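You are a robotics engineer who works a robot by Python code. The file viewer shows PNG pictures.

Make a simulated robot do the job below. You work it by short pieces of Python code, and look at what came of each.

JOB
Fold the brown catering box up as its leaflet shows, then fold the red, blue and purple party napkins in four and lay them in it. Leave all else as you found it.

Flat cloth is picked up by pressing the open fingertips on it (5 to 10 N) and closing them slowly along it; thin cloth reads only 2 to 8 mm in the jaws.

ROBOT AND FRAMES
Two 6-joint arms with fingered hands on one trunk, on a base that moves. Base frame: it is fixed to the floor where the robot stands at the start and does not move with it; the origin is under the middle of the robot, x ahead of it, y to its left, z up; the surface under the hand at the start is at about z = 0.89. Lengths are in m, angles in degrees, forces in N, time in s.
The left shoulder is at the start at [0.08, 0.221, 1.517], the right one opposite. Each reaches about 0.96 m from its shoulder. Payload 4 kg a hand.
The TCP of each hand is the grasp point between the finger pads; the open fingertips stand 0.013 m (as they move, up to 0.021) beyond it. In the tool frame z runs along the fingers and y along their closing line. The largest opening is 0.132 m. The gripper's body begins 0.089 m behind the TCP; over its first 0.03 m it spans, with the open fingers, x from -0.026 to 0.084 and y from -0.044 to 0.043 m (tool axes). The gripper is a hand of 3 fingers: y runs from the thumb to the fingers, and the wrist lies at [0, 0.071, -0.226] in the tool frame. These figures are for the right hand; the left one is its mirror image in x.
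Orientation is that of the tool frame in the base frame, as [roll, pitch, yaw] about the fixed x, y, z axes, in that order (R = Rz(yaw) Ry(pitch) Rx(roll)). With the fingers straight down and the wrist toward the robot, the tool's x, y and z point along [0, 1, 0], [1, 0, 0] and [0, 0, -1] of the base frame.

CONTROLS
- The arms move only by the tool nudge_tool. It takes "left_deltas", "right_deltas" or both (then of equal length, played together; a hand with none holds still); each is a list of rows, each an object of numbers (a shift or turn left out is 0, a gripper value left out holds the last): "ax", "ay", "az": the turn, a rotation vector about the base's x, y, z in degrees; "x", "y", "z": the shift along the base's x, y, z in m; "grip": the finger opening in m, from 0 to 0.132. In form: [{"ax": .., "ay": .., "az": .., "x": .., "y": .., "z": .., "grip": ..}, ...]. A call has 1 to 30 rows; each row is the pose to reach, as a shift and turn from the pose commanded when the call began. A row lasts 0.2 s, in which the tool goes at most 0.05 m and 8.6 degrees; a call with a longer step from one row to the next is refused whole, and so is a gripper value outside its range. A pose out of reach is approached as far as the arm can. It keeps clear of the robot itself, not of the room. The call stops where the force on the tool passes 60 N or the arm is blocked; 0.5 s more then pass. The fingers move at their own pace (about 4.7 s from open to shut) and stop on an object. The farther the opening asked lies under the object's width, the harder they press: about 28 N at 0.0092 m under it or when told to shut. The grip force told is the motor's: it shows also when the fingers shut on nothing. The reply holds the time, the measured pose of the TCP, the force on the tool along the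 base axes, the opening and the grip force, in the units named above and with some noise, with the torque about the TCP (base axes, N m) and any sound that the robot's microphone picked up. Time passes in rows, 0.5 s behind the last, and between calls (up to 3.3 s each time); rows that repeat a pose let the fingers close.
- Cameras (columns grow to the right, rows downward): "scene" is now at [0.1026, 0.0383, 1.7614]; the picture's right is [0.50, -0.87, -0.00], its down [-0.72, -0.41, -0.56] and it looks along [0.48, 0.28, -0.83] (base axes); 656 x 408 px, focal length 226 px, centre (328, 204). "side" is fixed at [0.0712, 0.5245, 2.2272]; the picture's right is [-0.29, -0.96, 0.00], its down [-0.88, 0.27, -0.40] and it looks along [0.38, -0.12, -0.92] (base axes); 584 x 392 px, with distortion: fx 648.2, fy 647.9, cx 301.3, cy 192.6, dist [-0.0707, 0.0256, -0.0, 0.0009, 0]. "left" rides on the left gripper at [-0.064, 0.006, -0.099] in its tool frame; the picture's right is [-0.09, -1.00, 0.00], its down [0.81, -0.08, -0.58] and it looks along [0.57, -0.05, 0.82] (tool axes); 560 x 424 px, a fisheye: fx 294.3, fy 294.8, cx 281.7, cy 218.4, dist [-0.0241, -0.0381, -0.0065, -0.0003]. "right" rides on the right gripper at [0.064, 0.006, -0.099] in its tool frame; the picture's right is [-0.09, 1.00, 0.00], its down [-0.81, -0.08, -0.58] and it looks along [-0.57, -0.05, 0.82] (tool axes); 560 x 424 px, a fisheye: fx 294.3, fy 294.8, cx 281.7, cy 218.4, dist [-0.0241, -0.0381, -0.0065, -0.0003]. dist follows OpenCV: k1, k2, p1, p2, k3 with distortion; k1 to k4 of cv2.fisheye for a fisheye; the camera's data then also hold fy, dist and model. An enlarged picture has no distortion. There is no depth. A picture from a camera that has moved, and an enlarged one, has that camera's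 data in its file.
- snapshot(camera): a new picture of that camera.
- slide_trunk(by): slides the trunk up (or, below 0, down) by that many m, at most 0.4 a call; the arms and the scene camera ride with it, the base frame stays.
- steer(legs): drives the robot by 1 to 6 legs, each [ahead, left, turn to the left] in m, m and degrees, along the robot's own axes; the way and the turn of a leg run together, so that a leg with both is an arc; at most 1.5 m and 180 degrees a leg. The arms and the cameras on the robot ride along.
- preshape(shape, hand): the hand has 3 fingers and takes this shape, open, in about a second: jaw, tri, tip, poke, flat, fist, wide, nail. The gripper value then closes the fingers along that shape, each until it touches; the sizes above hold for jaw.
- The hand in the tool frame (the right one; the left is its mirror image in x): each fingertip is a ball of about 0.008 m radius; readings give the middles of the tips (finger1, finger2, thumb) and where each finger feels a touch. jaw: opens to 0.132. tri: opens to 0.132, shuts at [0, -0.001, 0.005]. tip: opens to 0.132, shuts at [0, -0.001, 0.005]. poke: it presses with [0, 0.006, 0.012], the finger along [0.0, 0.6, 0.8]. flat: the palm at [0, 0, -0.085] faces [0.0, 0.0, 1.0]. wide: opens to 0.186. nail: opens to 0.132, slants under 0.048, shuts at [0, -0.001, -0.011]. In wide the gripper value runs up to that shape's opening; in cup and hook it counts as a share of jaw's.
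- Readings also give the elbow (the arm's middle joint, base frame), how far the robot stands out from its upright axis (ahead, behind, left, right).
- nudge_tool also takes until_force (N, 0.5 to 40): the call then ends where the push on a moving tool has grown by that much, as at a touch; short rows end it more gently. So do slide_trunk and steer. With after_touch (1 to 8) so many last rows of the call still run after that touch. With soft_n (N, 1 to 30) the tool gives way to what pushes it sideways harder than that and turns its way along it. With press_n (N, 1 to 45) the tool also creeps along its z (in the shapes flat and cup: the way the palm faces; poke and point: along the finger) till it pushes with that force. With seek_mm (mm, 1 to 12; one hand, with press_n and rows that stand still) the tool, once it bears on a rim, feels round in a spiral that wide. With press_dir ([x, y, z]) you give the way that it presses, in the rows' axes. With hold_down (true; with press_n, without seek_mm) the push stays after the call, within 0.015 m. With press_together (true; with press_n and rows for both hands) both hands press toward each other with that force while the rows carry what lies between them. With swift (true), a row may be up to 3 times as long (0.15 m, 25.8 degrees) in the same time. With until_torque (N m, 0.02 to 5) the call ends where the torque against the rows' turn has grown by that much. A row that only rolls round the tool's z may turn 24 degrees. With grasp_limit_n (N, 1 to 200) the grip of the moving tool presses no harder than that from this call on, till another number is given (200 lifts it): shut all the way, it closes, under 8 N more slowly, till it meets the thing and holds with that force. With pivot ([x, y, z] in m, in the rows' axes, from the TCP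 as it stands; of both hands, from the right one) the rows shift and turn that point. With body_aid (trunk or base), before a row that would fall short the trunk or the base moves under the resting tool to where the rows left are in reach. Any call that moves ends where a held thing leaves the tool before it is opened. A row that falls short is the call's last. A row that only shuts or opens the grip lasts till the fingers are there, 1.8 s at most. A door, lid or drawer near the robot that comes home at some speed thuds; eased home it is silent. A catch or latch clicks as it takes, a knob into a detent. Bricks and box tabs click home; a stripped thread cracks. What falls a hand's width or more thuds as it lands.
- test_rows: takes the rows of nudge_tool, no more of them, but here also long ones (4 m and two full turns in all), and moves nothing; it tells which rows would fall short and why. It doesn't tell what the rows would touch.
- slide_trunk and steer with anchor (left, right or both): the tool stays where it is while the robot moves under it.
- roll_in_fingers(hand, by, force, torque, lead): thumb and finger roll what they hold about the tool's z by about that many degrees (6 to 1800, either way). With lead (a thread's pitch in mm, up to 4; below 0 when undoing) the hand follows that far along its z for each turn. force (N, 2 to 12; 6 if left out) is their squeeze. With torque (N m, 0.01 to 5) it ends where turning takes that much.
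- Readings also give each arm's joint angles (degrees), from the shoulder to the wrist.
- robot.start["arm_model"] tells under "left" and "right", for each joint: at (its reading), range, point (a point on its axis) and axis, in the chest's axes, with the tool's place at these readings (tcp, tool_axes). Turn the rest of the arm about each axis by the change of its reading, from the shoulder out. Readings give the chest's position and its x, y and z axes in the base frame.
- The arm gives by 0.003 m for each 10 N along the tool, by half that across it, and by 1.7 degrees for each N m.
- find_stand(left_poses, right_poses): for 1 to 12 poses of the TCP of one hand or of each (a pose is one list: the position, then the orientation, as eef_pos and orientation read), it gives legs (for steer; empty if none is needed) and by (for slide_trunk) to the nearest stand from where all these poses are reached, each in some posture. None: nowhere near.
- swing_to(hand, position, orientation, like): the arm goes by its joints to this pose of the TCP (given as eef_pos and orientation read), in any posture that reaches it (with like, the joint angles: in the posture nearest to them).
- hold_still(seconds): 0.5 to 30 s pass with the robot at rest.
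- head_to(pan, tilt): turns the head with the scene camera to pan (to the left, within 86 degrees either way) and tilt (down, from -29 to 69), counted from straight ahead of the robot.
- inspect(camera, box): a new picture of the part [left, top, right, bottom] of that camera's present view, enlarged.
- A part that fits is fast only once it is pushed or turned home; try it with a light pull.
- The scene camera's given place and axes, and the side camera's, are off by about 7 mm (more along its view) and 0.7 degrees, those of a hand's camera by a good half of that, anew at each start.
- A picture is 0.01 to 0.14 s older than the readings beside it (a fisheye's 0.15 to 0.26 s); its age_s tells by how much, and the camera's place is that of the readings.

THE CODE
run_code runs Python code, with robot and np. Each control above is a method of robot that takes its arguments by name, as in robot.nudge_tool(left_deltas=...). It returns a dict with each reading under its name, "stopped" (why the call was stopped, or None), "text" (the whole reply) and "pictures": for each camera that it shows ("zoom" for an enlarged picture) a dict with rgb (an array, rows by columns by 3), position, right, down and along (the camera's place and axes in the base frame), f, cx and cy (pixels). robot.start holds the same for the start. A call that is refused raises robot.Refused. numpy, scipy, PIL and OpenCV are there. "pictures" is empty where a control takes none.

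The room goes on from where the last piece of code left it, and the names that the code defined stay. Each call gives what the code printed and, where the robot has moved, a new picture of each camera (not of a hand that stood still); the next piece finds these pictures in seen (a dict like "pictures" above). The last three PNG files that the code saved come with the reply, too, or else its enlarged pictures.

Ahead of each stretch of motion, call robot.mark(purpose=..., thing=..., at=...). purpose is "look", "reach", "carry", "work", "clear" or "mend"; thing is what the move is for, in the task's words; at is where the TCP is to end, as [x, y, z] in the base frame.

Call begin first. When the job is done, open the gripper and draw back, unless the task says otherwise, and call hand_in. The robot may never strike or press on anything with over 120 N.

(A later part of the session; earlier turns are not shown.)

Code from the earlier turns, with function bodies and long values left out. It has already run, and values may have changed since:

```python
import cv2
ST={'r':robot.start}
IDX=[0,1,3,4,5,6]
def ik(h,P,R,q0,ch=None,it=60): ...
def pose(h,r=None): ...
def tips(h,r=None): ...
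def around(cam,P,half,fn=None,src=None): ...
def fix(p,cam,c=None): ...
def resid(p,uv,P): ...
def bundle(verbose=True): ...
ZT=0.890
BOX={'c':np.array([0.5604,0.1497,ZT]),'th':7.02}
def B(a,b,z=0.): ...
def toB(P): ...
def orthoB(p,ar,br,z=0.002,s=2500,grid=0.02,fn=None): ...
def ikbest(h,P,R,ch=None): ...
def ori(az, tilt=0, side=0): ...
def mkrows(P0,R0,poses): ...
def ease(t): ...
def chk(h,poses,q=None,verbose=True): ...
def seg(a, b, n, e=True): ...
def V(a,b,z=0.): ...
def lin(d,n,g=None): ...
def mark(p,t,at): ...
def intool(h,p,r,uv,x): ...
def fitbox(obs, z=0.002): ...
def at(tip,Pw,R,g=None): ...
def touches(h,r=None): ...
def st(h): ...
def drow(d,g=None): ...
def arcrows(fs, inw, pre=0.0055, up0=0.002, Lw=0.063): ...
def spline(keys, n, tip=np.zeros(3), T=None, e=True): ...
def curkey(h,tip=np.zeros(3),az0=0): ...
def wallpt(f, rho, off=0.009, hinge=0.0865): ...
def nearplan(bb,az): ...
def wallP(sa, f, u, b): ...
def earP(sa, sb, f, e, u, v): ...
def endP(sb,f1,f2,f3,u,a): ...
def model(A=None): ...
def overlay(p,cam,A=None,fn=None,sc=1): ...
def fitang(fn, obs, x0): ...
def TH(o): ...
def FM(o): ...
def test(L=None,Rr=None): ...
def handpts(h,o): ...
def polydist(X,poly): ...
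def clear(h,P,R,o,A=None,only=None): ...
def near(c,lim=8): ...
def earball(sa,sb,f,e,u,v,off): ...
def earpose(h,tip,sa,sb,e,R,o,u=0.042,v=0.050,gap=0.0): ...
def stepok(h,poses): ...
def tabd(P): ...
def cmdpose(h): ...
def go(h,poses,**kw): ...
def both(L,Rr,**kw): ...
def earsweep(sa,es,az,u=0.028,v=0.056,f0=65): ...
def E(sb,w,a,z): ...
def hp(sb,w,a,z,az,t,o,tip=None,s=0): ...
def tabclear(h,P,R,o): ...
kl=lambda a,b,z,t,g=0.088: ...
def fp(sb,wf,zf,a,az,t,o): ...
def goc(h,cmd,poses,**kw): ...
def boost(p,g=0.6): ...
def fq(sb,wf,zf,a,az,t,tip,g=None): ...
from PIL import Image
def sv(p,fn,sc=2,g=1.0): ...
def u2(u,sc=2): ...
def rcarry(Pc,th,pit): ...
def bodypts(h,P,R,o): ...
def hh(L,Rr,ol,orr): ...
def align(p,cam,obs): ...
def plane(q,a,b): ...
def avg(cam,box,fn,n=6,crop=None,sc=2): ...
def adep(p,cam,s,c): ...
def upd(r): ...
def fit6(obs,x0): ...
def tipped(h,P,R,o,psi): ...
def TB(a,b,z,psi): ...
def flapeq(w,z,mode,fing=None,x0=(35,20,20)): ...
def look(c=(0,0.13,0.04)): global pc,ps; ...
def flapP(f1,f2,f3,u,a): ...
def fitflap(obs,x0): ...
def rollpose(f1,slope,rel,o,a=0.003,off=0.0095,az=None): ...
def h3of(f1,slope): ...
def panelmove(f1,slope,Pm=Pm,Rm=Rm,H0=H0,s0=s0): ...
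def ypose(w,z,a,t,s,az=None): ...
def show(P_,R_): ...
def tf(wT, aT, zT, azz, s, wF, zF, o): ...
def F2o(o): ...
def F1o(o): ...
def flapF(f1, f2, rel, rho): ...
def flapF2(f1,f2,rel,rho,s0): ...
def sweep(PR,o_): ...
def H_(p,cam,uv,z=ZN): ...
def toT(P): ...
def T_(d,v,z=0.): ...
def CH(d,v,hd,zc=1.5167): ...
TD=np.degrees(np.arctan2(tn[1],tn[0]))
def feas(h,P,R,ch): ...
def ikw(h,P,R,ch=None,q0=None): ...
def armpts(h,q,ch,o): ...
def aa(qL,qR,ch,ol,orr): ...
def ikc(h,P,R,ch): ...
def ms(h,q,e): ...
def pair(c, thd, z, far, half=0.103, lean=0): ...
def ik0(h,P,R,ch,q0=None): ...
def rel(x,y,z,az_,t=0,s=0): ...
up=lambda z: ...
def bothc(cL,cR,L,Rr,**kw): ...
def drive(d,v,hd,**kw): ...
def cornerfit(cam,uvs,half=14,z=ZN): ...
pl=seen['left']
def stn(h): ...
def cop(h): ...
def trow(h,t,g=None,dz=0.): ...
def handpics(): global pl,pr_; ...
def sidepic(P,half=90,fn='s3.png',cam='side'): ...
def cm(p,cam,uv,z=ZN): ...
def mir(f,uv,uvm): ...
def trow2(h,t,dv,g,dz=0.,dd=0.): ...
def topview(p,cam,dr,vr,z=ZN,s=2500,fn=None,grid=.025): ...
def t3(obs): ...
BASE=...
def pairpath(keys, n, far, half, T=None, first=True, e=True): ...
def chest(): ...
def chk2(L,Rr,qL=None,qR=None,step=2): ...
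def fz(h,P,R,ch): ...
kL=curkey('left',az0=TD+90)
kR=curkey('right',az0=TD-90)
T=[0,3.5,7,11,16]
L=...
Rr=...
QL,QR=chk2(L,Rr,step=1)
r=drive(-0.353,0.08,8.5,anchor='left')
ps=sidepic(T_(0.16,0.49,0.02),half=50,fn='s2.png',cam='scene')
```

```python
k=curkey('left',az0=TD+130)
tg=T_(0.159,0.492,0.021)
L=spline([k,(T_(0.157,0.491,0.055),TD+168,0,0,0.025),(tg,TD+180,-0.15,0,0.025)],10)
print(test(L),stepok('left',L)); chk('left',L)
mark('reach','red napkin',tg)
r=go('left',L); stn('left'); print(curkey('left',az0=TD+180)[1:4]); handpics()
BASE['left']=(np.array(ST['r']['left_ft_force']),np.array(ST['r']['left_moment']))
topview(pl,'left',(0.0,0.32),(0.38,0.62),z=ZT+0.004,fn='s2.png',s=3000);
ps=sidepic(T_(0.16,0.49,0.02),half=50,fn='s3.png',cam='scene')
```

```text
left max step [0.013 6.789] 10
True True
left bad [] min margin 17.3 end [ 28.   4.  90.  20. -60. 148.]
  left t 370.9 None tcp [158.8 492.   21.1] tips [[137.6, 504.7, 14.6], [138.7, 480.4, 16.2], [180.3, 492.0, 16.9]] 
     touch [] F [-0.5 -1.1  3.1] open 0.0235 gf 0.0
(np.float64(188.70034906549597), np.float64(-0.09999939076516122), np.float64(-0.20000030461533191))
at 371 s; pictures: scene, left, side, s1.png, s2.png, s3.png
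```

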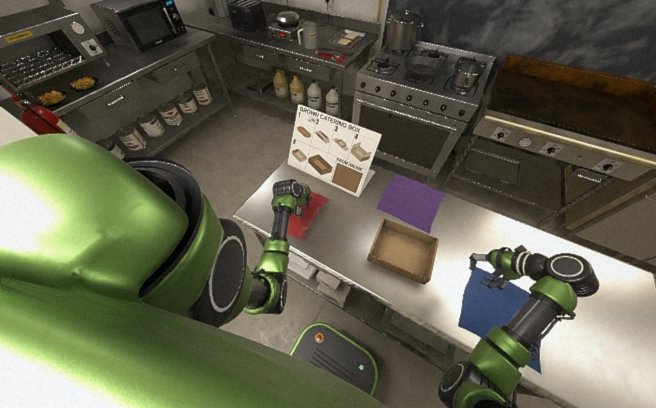

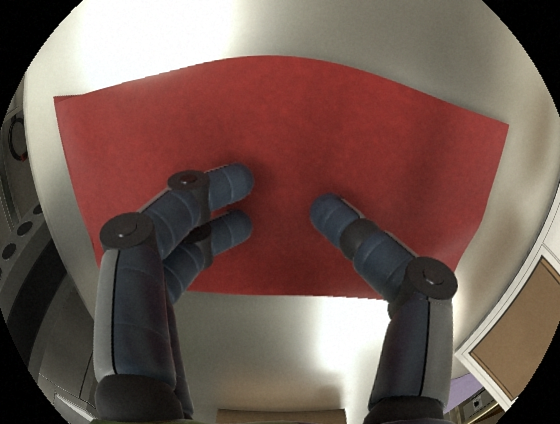

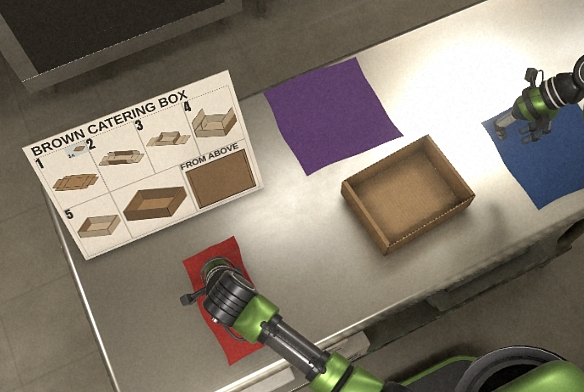

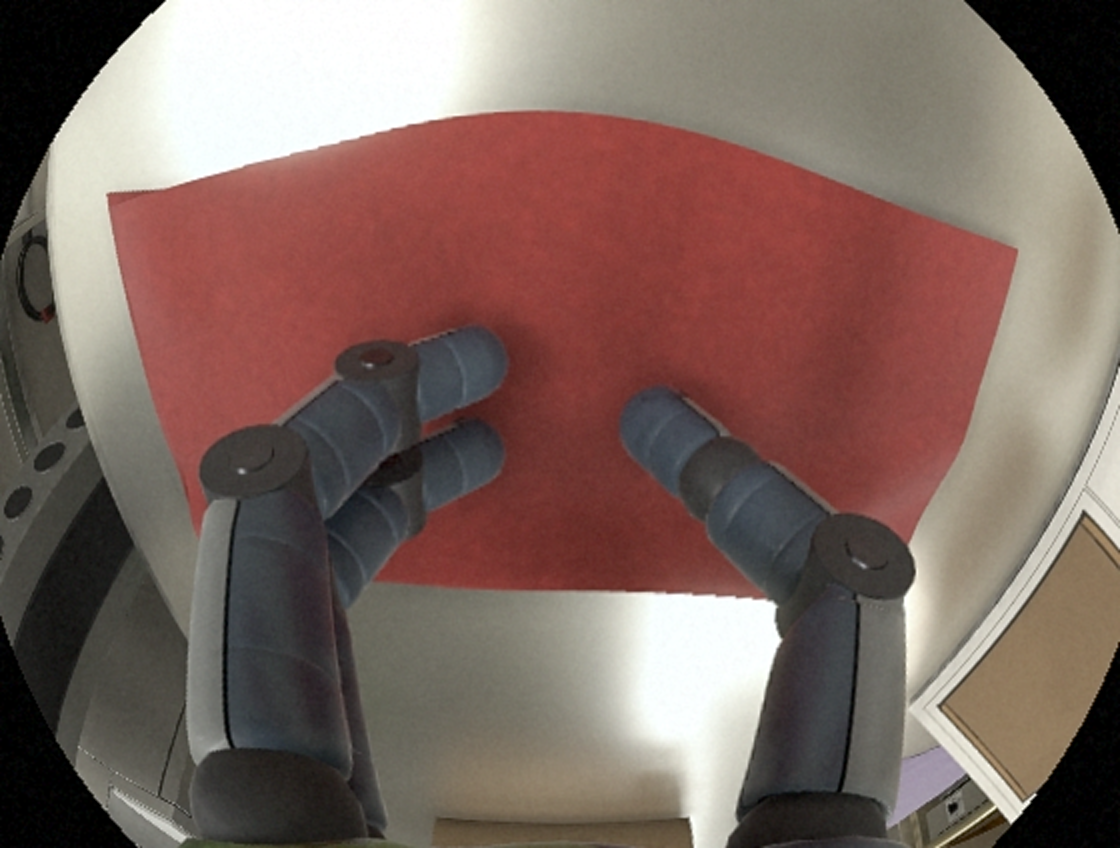

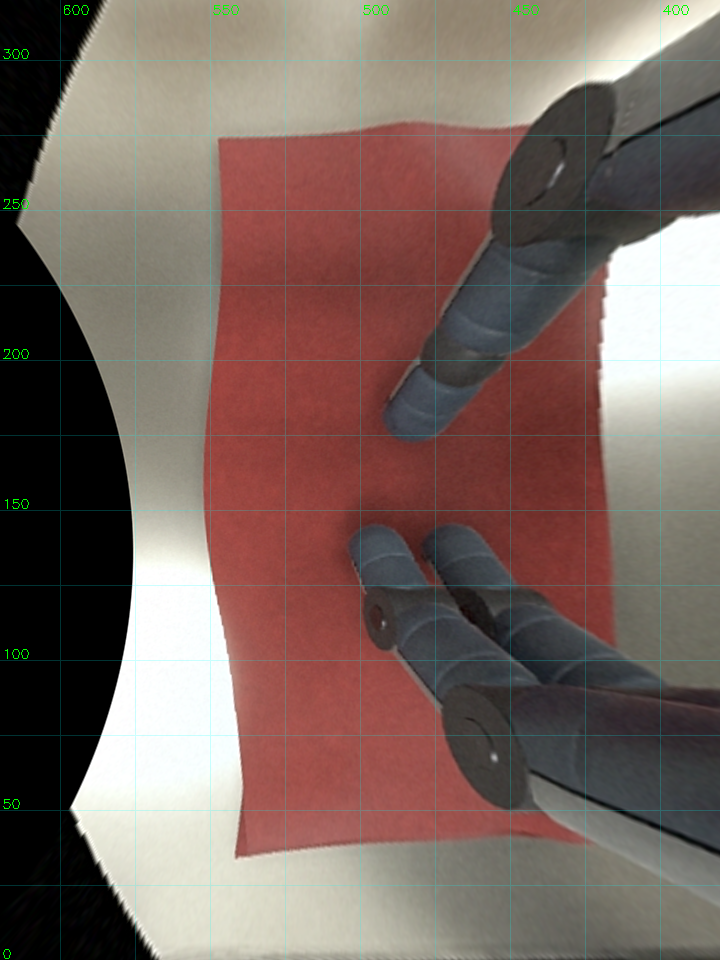

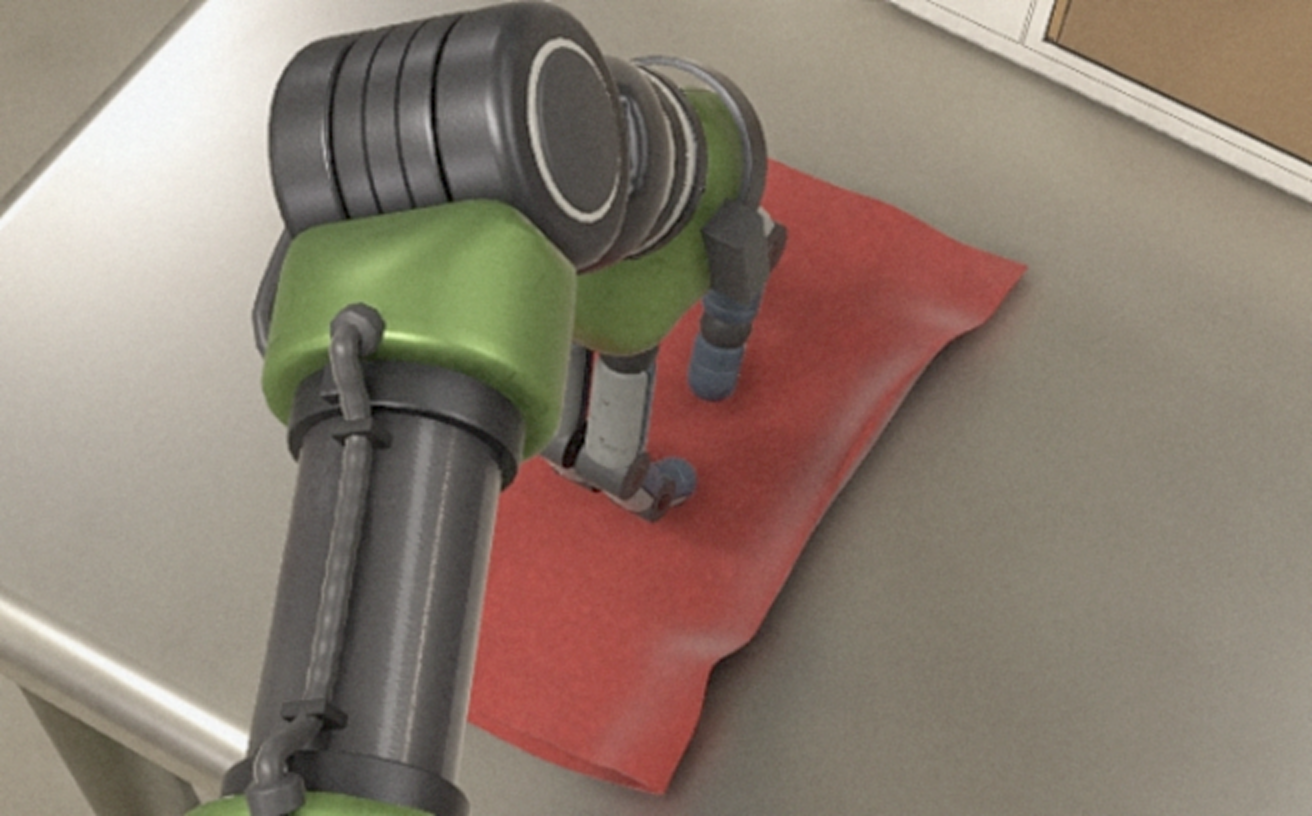

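```python
mark('work','red napkin',T_(0.159,0.492,0.015))
r=upd(robot.nudge_tool(left_deltas=[dict(z=0.0)]*6,press_n=9)); stn('left'); cop('left'); print(curkey('left',az0=TD+180)[1:4]); print(r['text'][:900])
```

```text
left t 372.3 None tcp [158.9 491.9  15.3] tips [[137.7, 504.6, 8.8], [138.8, 480.3, 10.4], [180.4, 491.9, 11.1]] 
     touch [] F [-0.1 -0.8  5.2] open 0.0235 gf 0.0
     left F tool [-0.4 -0.4 -2.1] M [-0.126  0.031  0.   ] cop y 62.3 tips [[-0.0127, 0.0212, 0.0066], [0.0116, 0.0201, 0.0049], [0.0, -0.0215, 0.0042]]
(np.float64(188.70034906549597), np.float64(-0.09999939076516122), np.float64(-0.20000030461533191))
clock: 372.3
left_eef_pos: [0.4419, 0.5643, 0.9053]
left_orientation: [179.9, 0.2, -81.3]
left_ft_force: [0.0, -0.8, 5.2]
left_mean force: [0.11, -0.94, 3.59]
left_moment: [0.06, 0.21, 0.0]
left_opening: 0.0235
left_grasp_force: 0.0
left_shape: jaw
left_fingertips: [[-0.0127, 0.0212, 0.0066], [0.0116, 0.0201, 0.0049], [0.0, -0.0215, 0.0042]]
left_joint angles: [27.8, 3.7, 0.0, 90.5, 20.1, -59.0, 147.5]
left_elbow: [0.093, 0.349, 1.145]
right_eef_pos: [0.5643, -0.1008, 1.0402]
right_orientation: [-175.0, -0.2, -11.5]
right_ft_force: [0.3, -0.2, -0.2]
right_mean force: [0.3, -0.11, -0.29]
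right_moment: [0.06, 0.05, 0.02]
right_opening: 0.0307
right_grasp_force: 0.1
right_shape: jaw
right_fingertips: [[0.0124, 0.0225, 0.005], [-0.0118, 0.0229, 0.005], [0.0003, -0.0235, 0.0044]]
right_joint angles: [17.0, 11.5, 0.0, 102.3, 46.9, -104.3, 109.0]
right_elbow: [0.218, -0.141, 1.157]
left joints
at 372 s; pictures: scene, left, side
```

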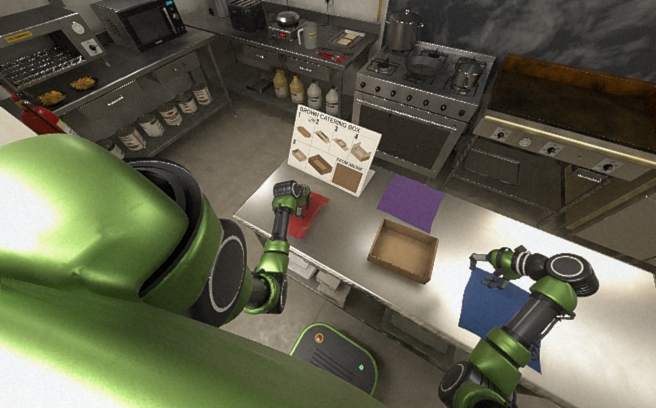

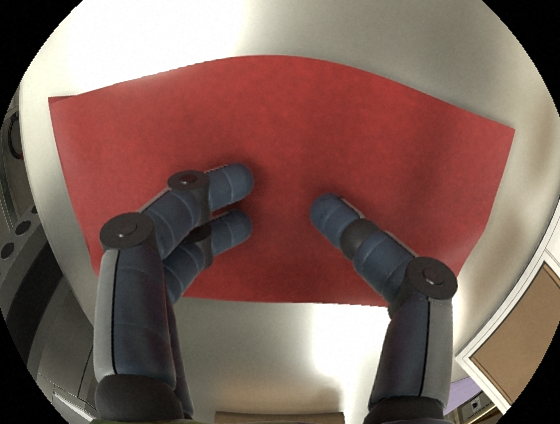

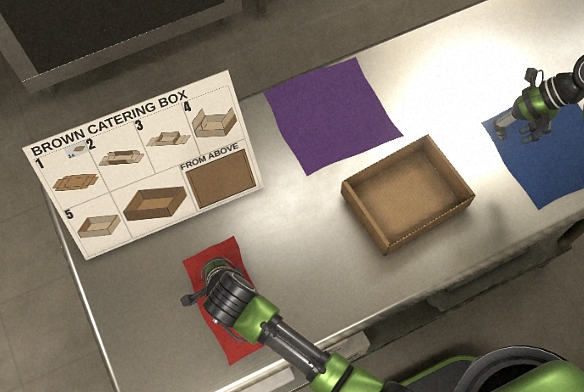

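```python
r=upd(robot.nudge_tool(left_deltas=[dict(z=0.0)]*7,press_n=7)); stn('left'); cop('left'); print(curkey('left',az0=TD+180)[1:4]); print([l for l in r['text'].split('\n') if 'press' in l])
```

```text
left t 374.3 None tcp [159.6 492.1  14.1] tips [[144.3, 503.8, 10.0], [145.2, 480.8, 9.5], [175.8, 492.2, 10.8]] 
     touch [] F [-0.5 -0.3  7.3] open 0.0186 gf 0.6
     left F tool [-0.8 -0.  -4.2] M [-0.036  0.106  0.01 ] cop y 8.7 tips [[-0.0117, 0.0152, 0.0041], [0.0113, 0.0144, 0.0046], [-0.0001, -0.0162, 0.0033]]
(np.float64(188.70000000000002), np.float64(7.019583574323777e-15), np.float64(-0.2))
[]
at 374 s; pictures: scene, left, side
```

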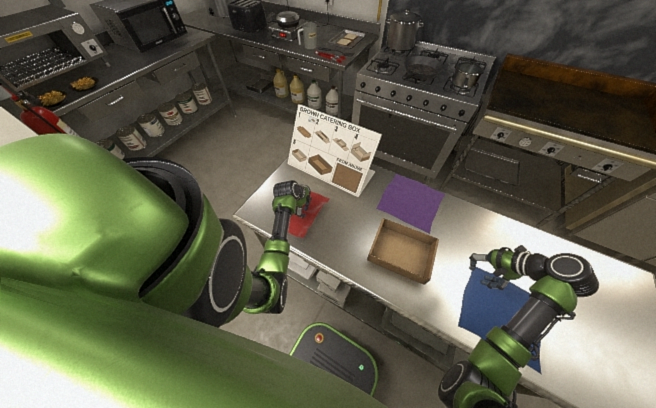

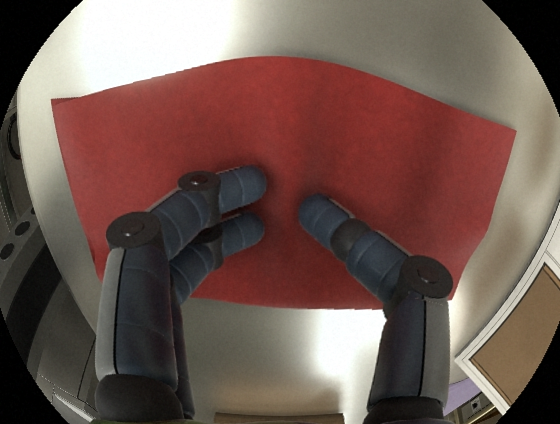

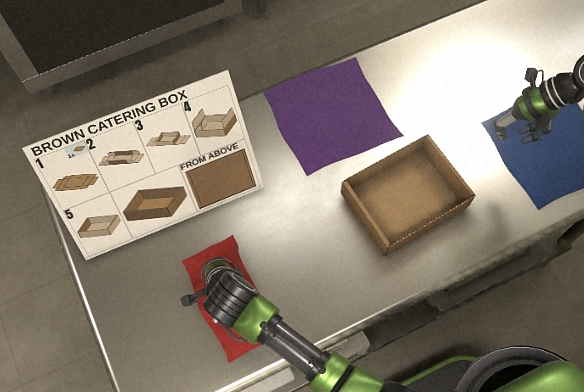

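```python
handpics()
topview(pl,'left',(0.0,0.32),(0.38,0.62),z=ZT+0.004,fn='s2.png',s=3000);
ps=sidepic(T_(0.16,0.49,0.02),half=50,fn='s3.png',cam='scene')
```

```text
at 374 s; pictures: s1.png, s2.png, s3.png
```

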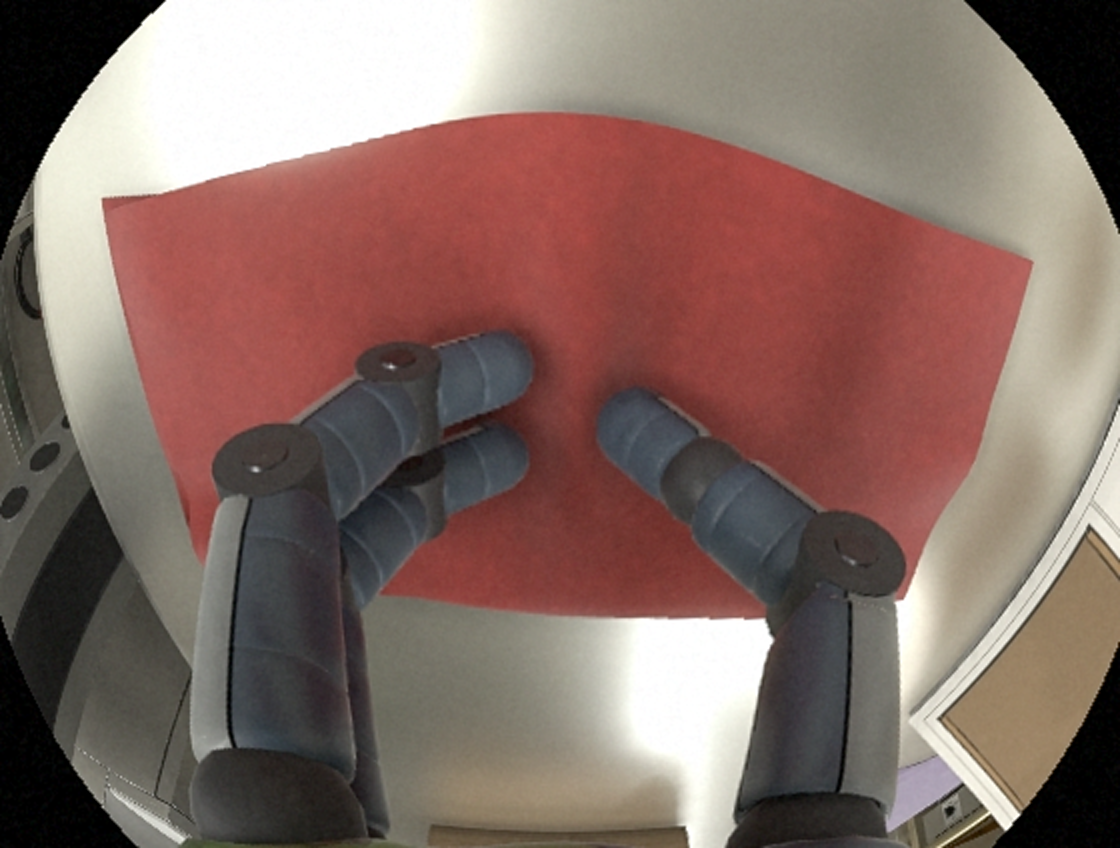

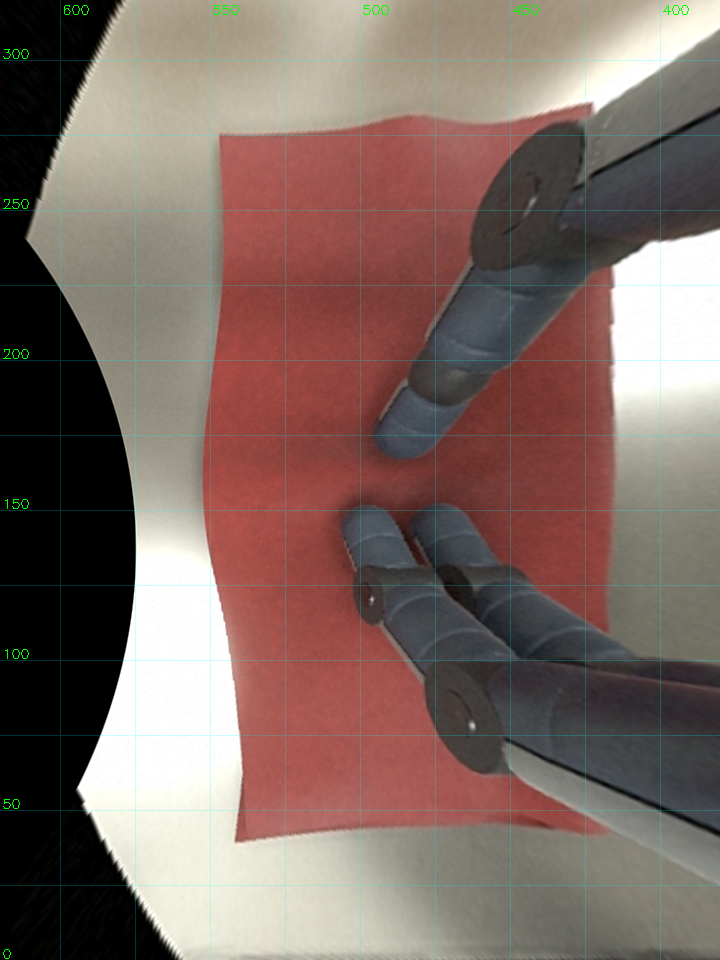

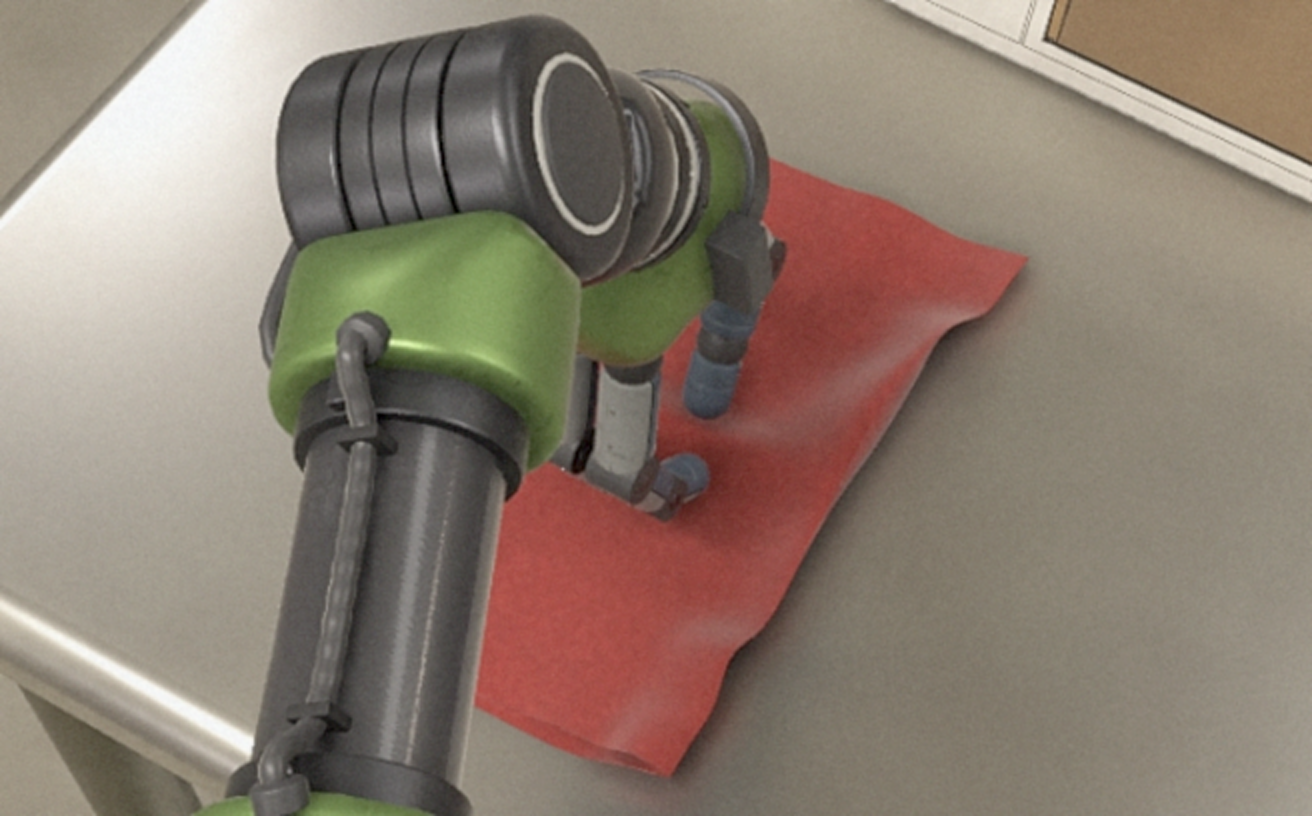

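```python
rows=[dict(z=0.0)]*2+[dict(grip=g,z=0.0) for g in (0.015,0.011,0.007,0.003,0.0)]
r=upd(robot.nudge_tool(left_deltas=rows,press_n=9)); stn('left'); cop('left')
handpics()
topview(pl,'left',(0.0,0.32),(0.38,0.62),z=ZT+0.004,fn='s2.png',s=3000);
ps=sidepic(T_(0.16,0.49,0.02),half=50,fn='s3.png',cam='scene')
```

```text
left t 377.0 None tcp [159.5 492.   12.3] tips [[153.4, 503.8, 9.0], [153.1, 479.9, 9.2], [165.7, 492.1, 11.6]] 
     touch [] F [-0.7 -0.4  7.5] open 0.0064 gf 14.7
     left F tool [-0.8  0.2 -4.4] M [-0.081  0.068  0.01 ] cop y 17.9 tips [[-0.0118, 0.0061, 0.0033], [0.0121, 0.0065, 0.0031], [-0.0001, -0.0062, 0.0007]]
at 377 s; pictures: scene, left, side, s1.png, s2.png, s3.png
```

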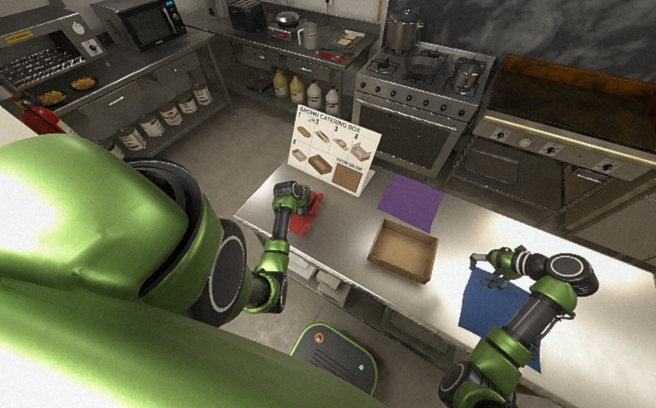

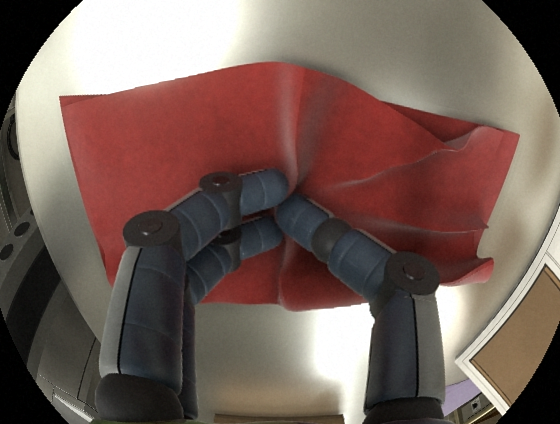

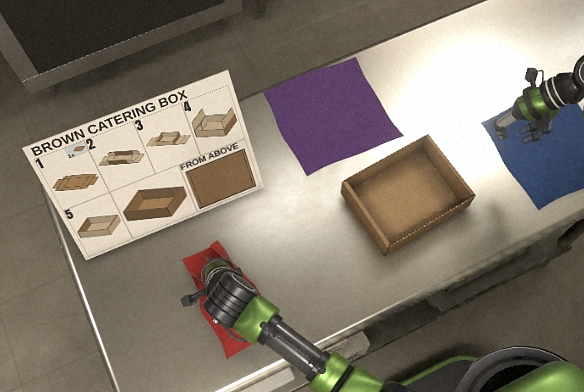

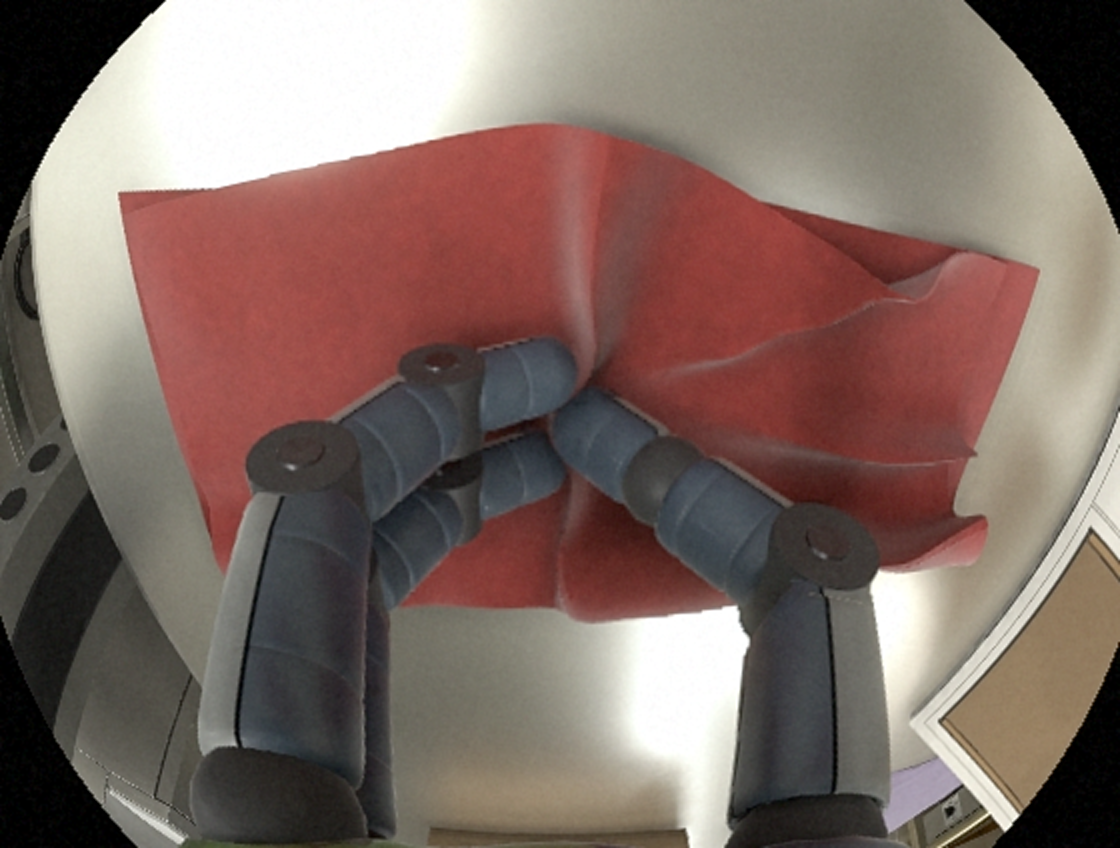

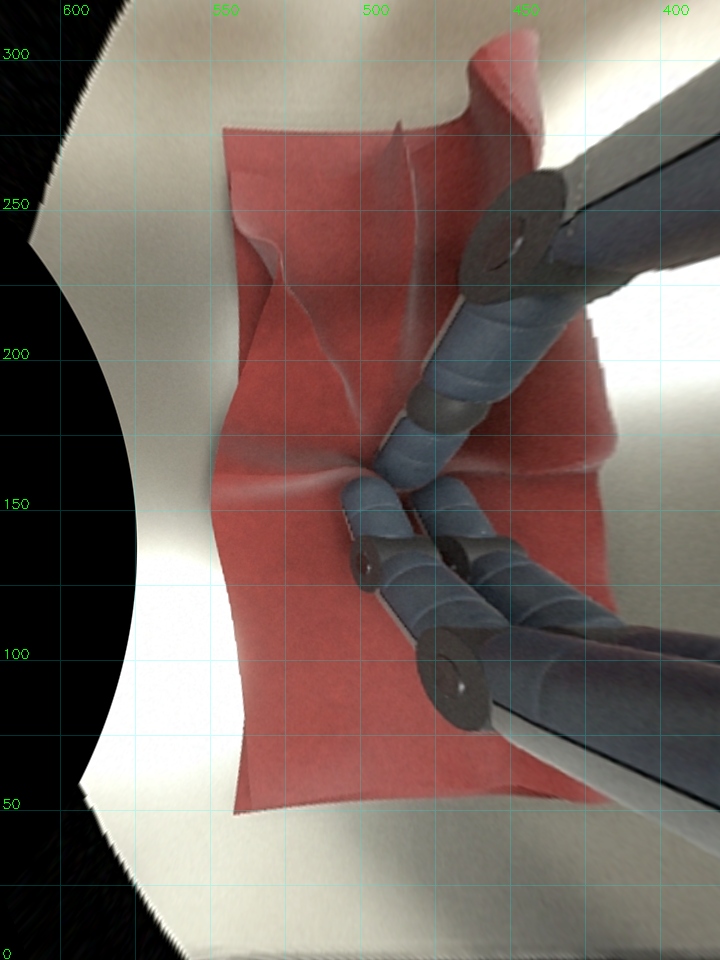

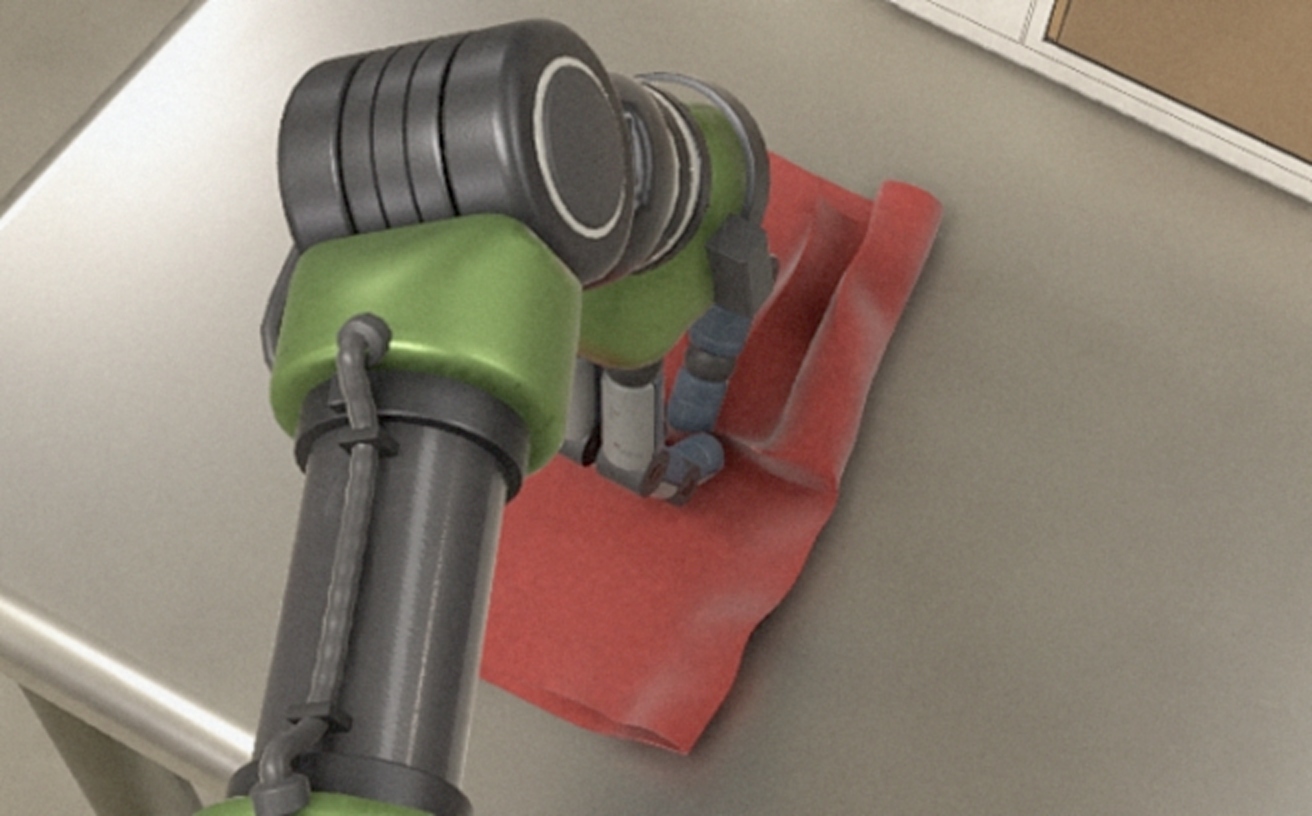

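```python
pz=robot.inspect(camera='left',box=[220,40,400,180])['pictures']['zoom']
Image.fromarray(cv2.resize(boost(pz,0.8),None,fx=2,fy=2,interpolation=cv2.INTER_CUBIC)).save('s1.png')
pz4=sidepic(T_(0.16,0.49,0.01),half=70,fn='s2.png',cam='side')
pz3=sidepic(T_(0.19,0.46,0.01),half=24,fn='s3.png',cam='scene')
```

```text
at 377 s; pictures: s1.png, s2.png, s3.png
```

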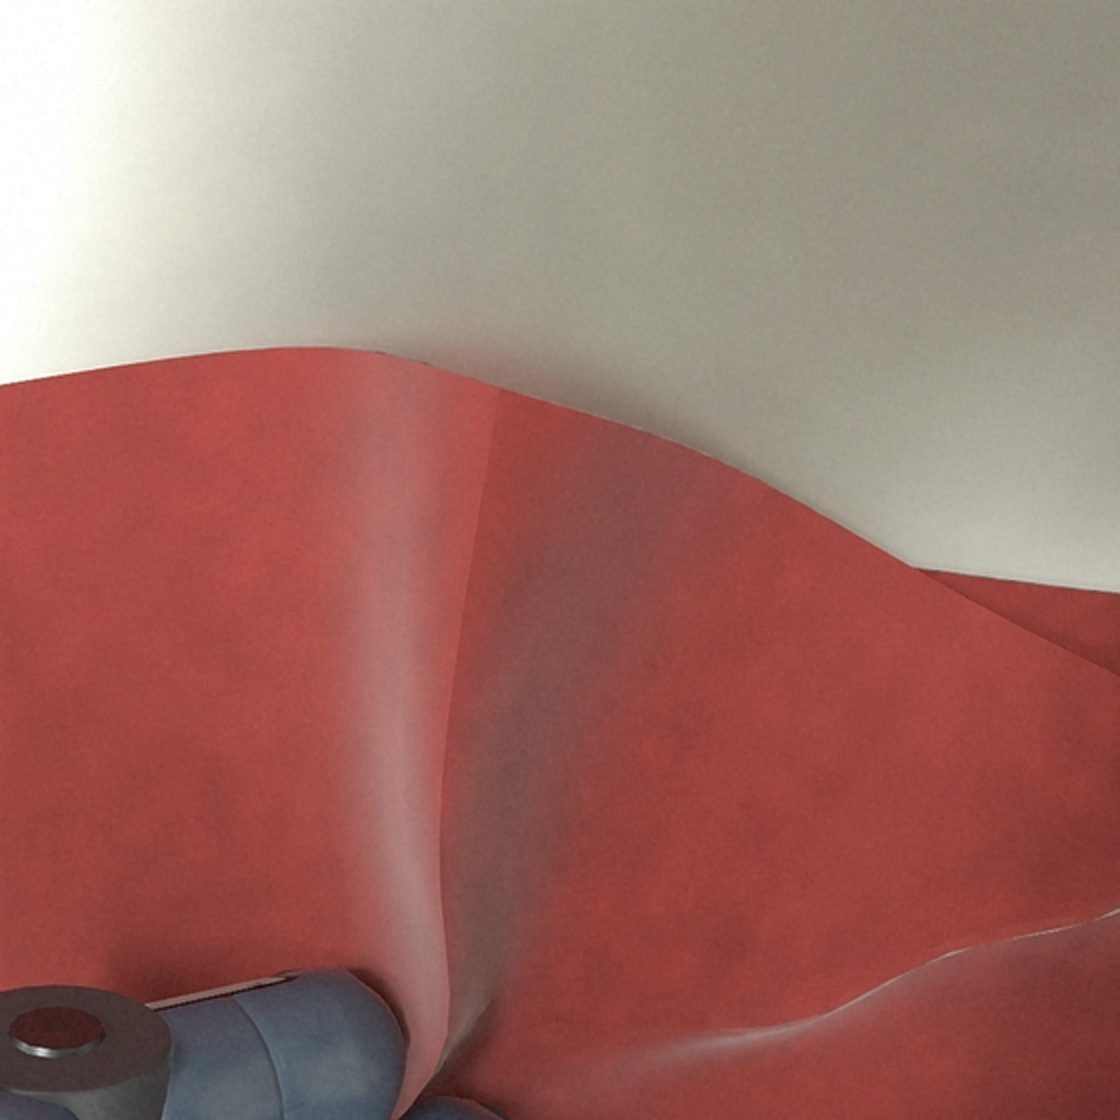

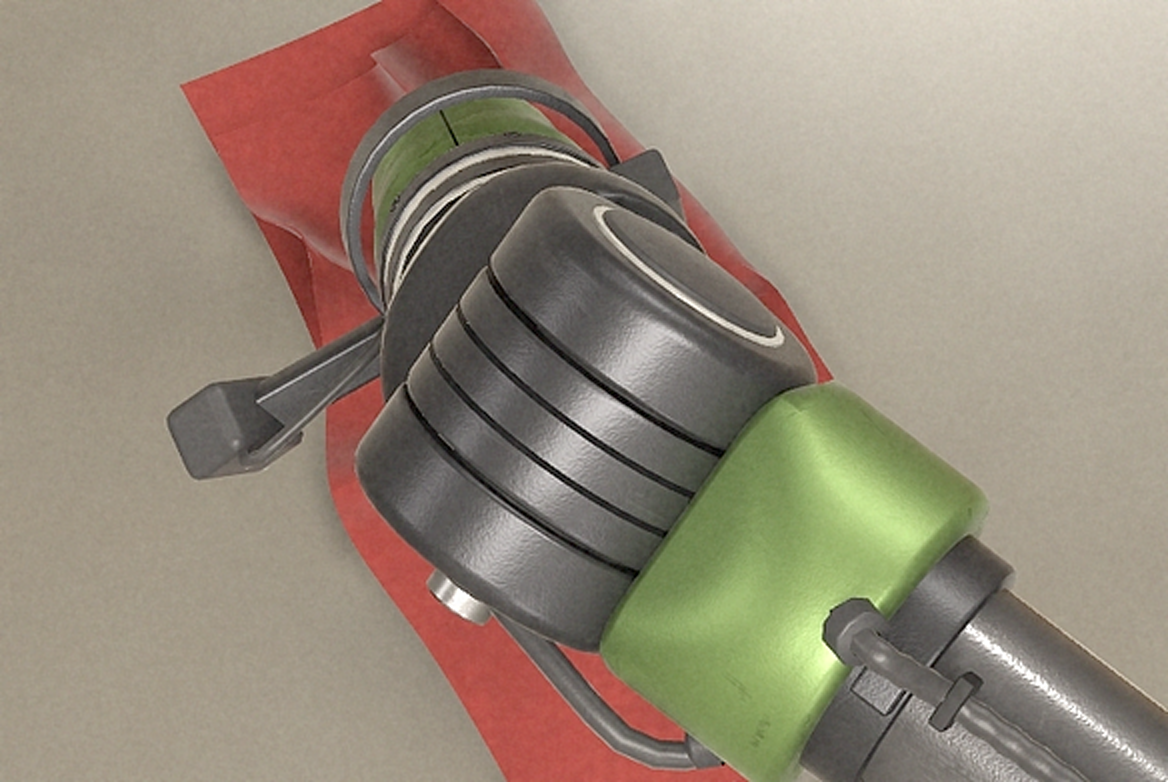

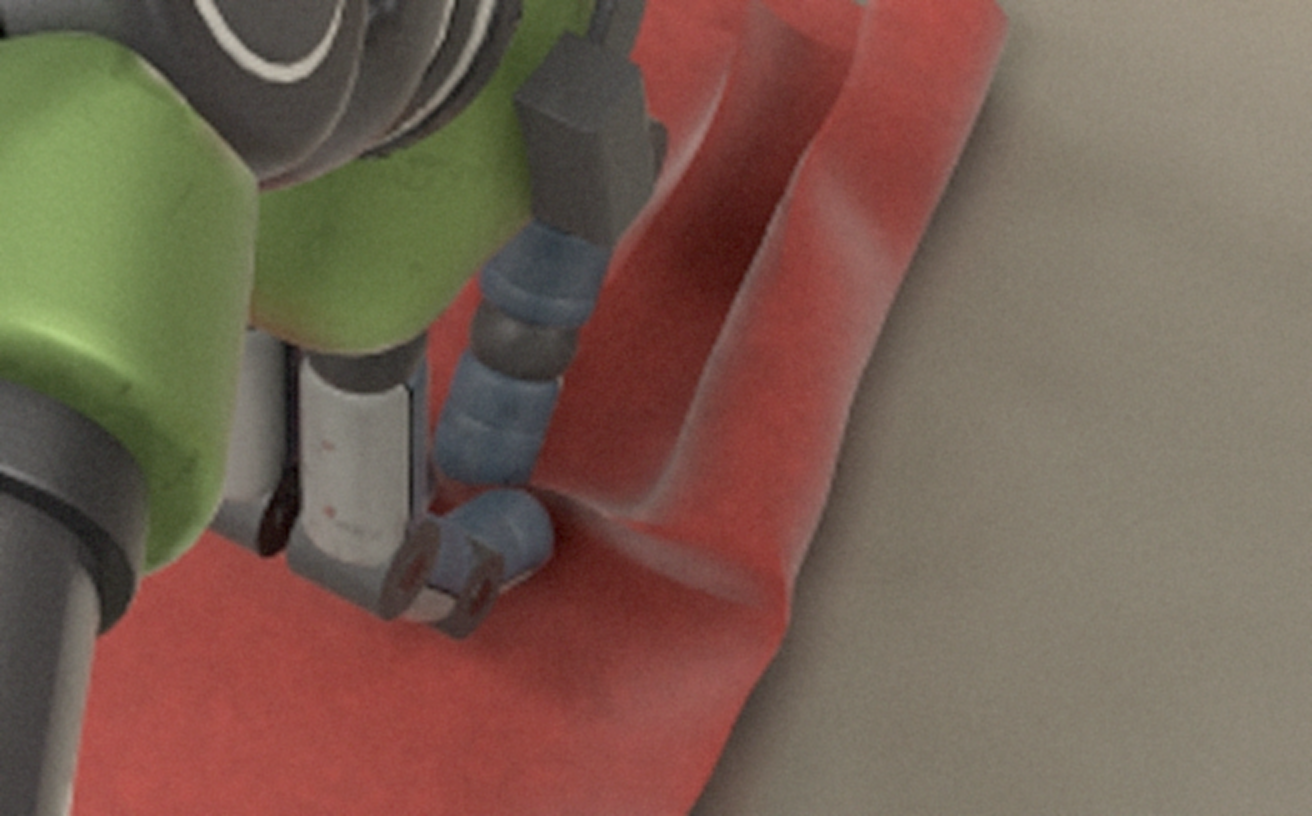

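```python
mark('work','red napkin',T_(0.16,0.492,0.037))
r=upd(robot.nudge_tool(left_deltas=[dict(z=z) for z in (0.005,0.012,0.019,0.026)])); stn('left'); cop('left')
handpics()
topview(pl,'left',(0.0,0.32),(0.38,0.62),z=ZT+0.004,fn='s2.png',s=3000);
ps=sidepic(T_(0.16,0.49,0.02),half=50,fn='s3.png',cam='scene')
```

```text
left t 379.1 None tcp [158.3 491.3  36.6] tips [[152.2, 503.1, 33.4], [151.8, 479.2, 33.5], [164.5, 491.4, 35.9]] 
     touch [] F [-0.4 -0.4  2.9] open 0.0061 gf 15.8
     left F tool [-0.7 -0.1  0.2] M [-0.004  0.09   0.03 ] cop y -24.7 tips [[-0.0118, 0.0061, 0.0033], [0.0121, 0.0065, 0.0031], [-0.0001, -0.0062, 0.0007]]
at 379 s; pictures: scene, left, side, s1.png, s2.png, s3.png
```

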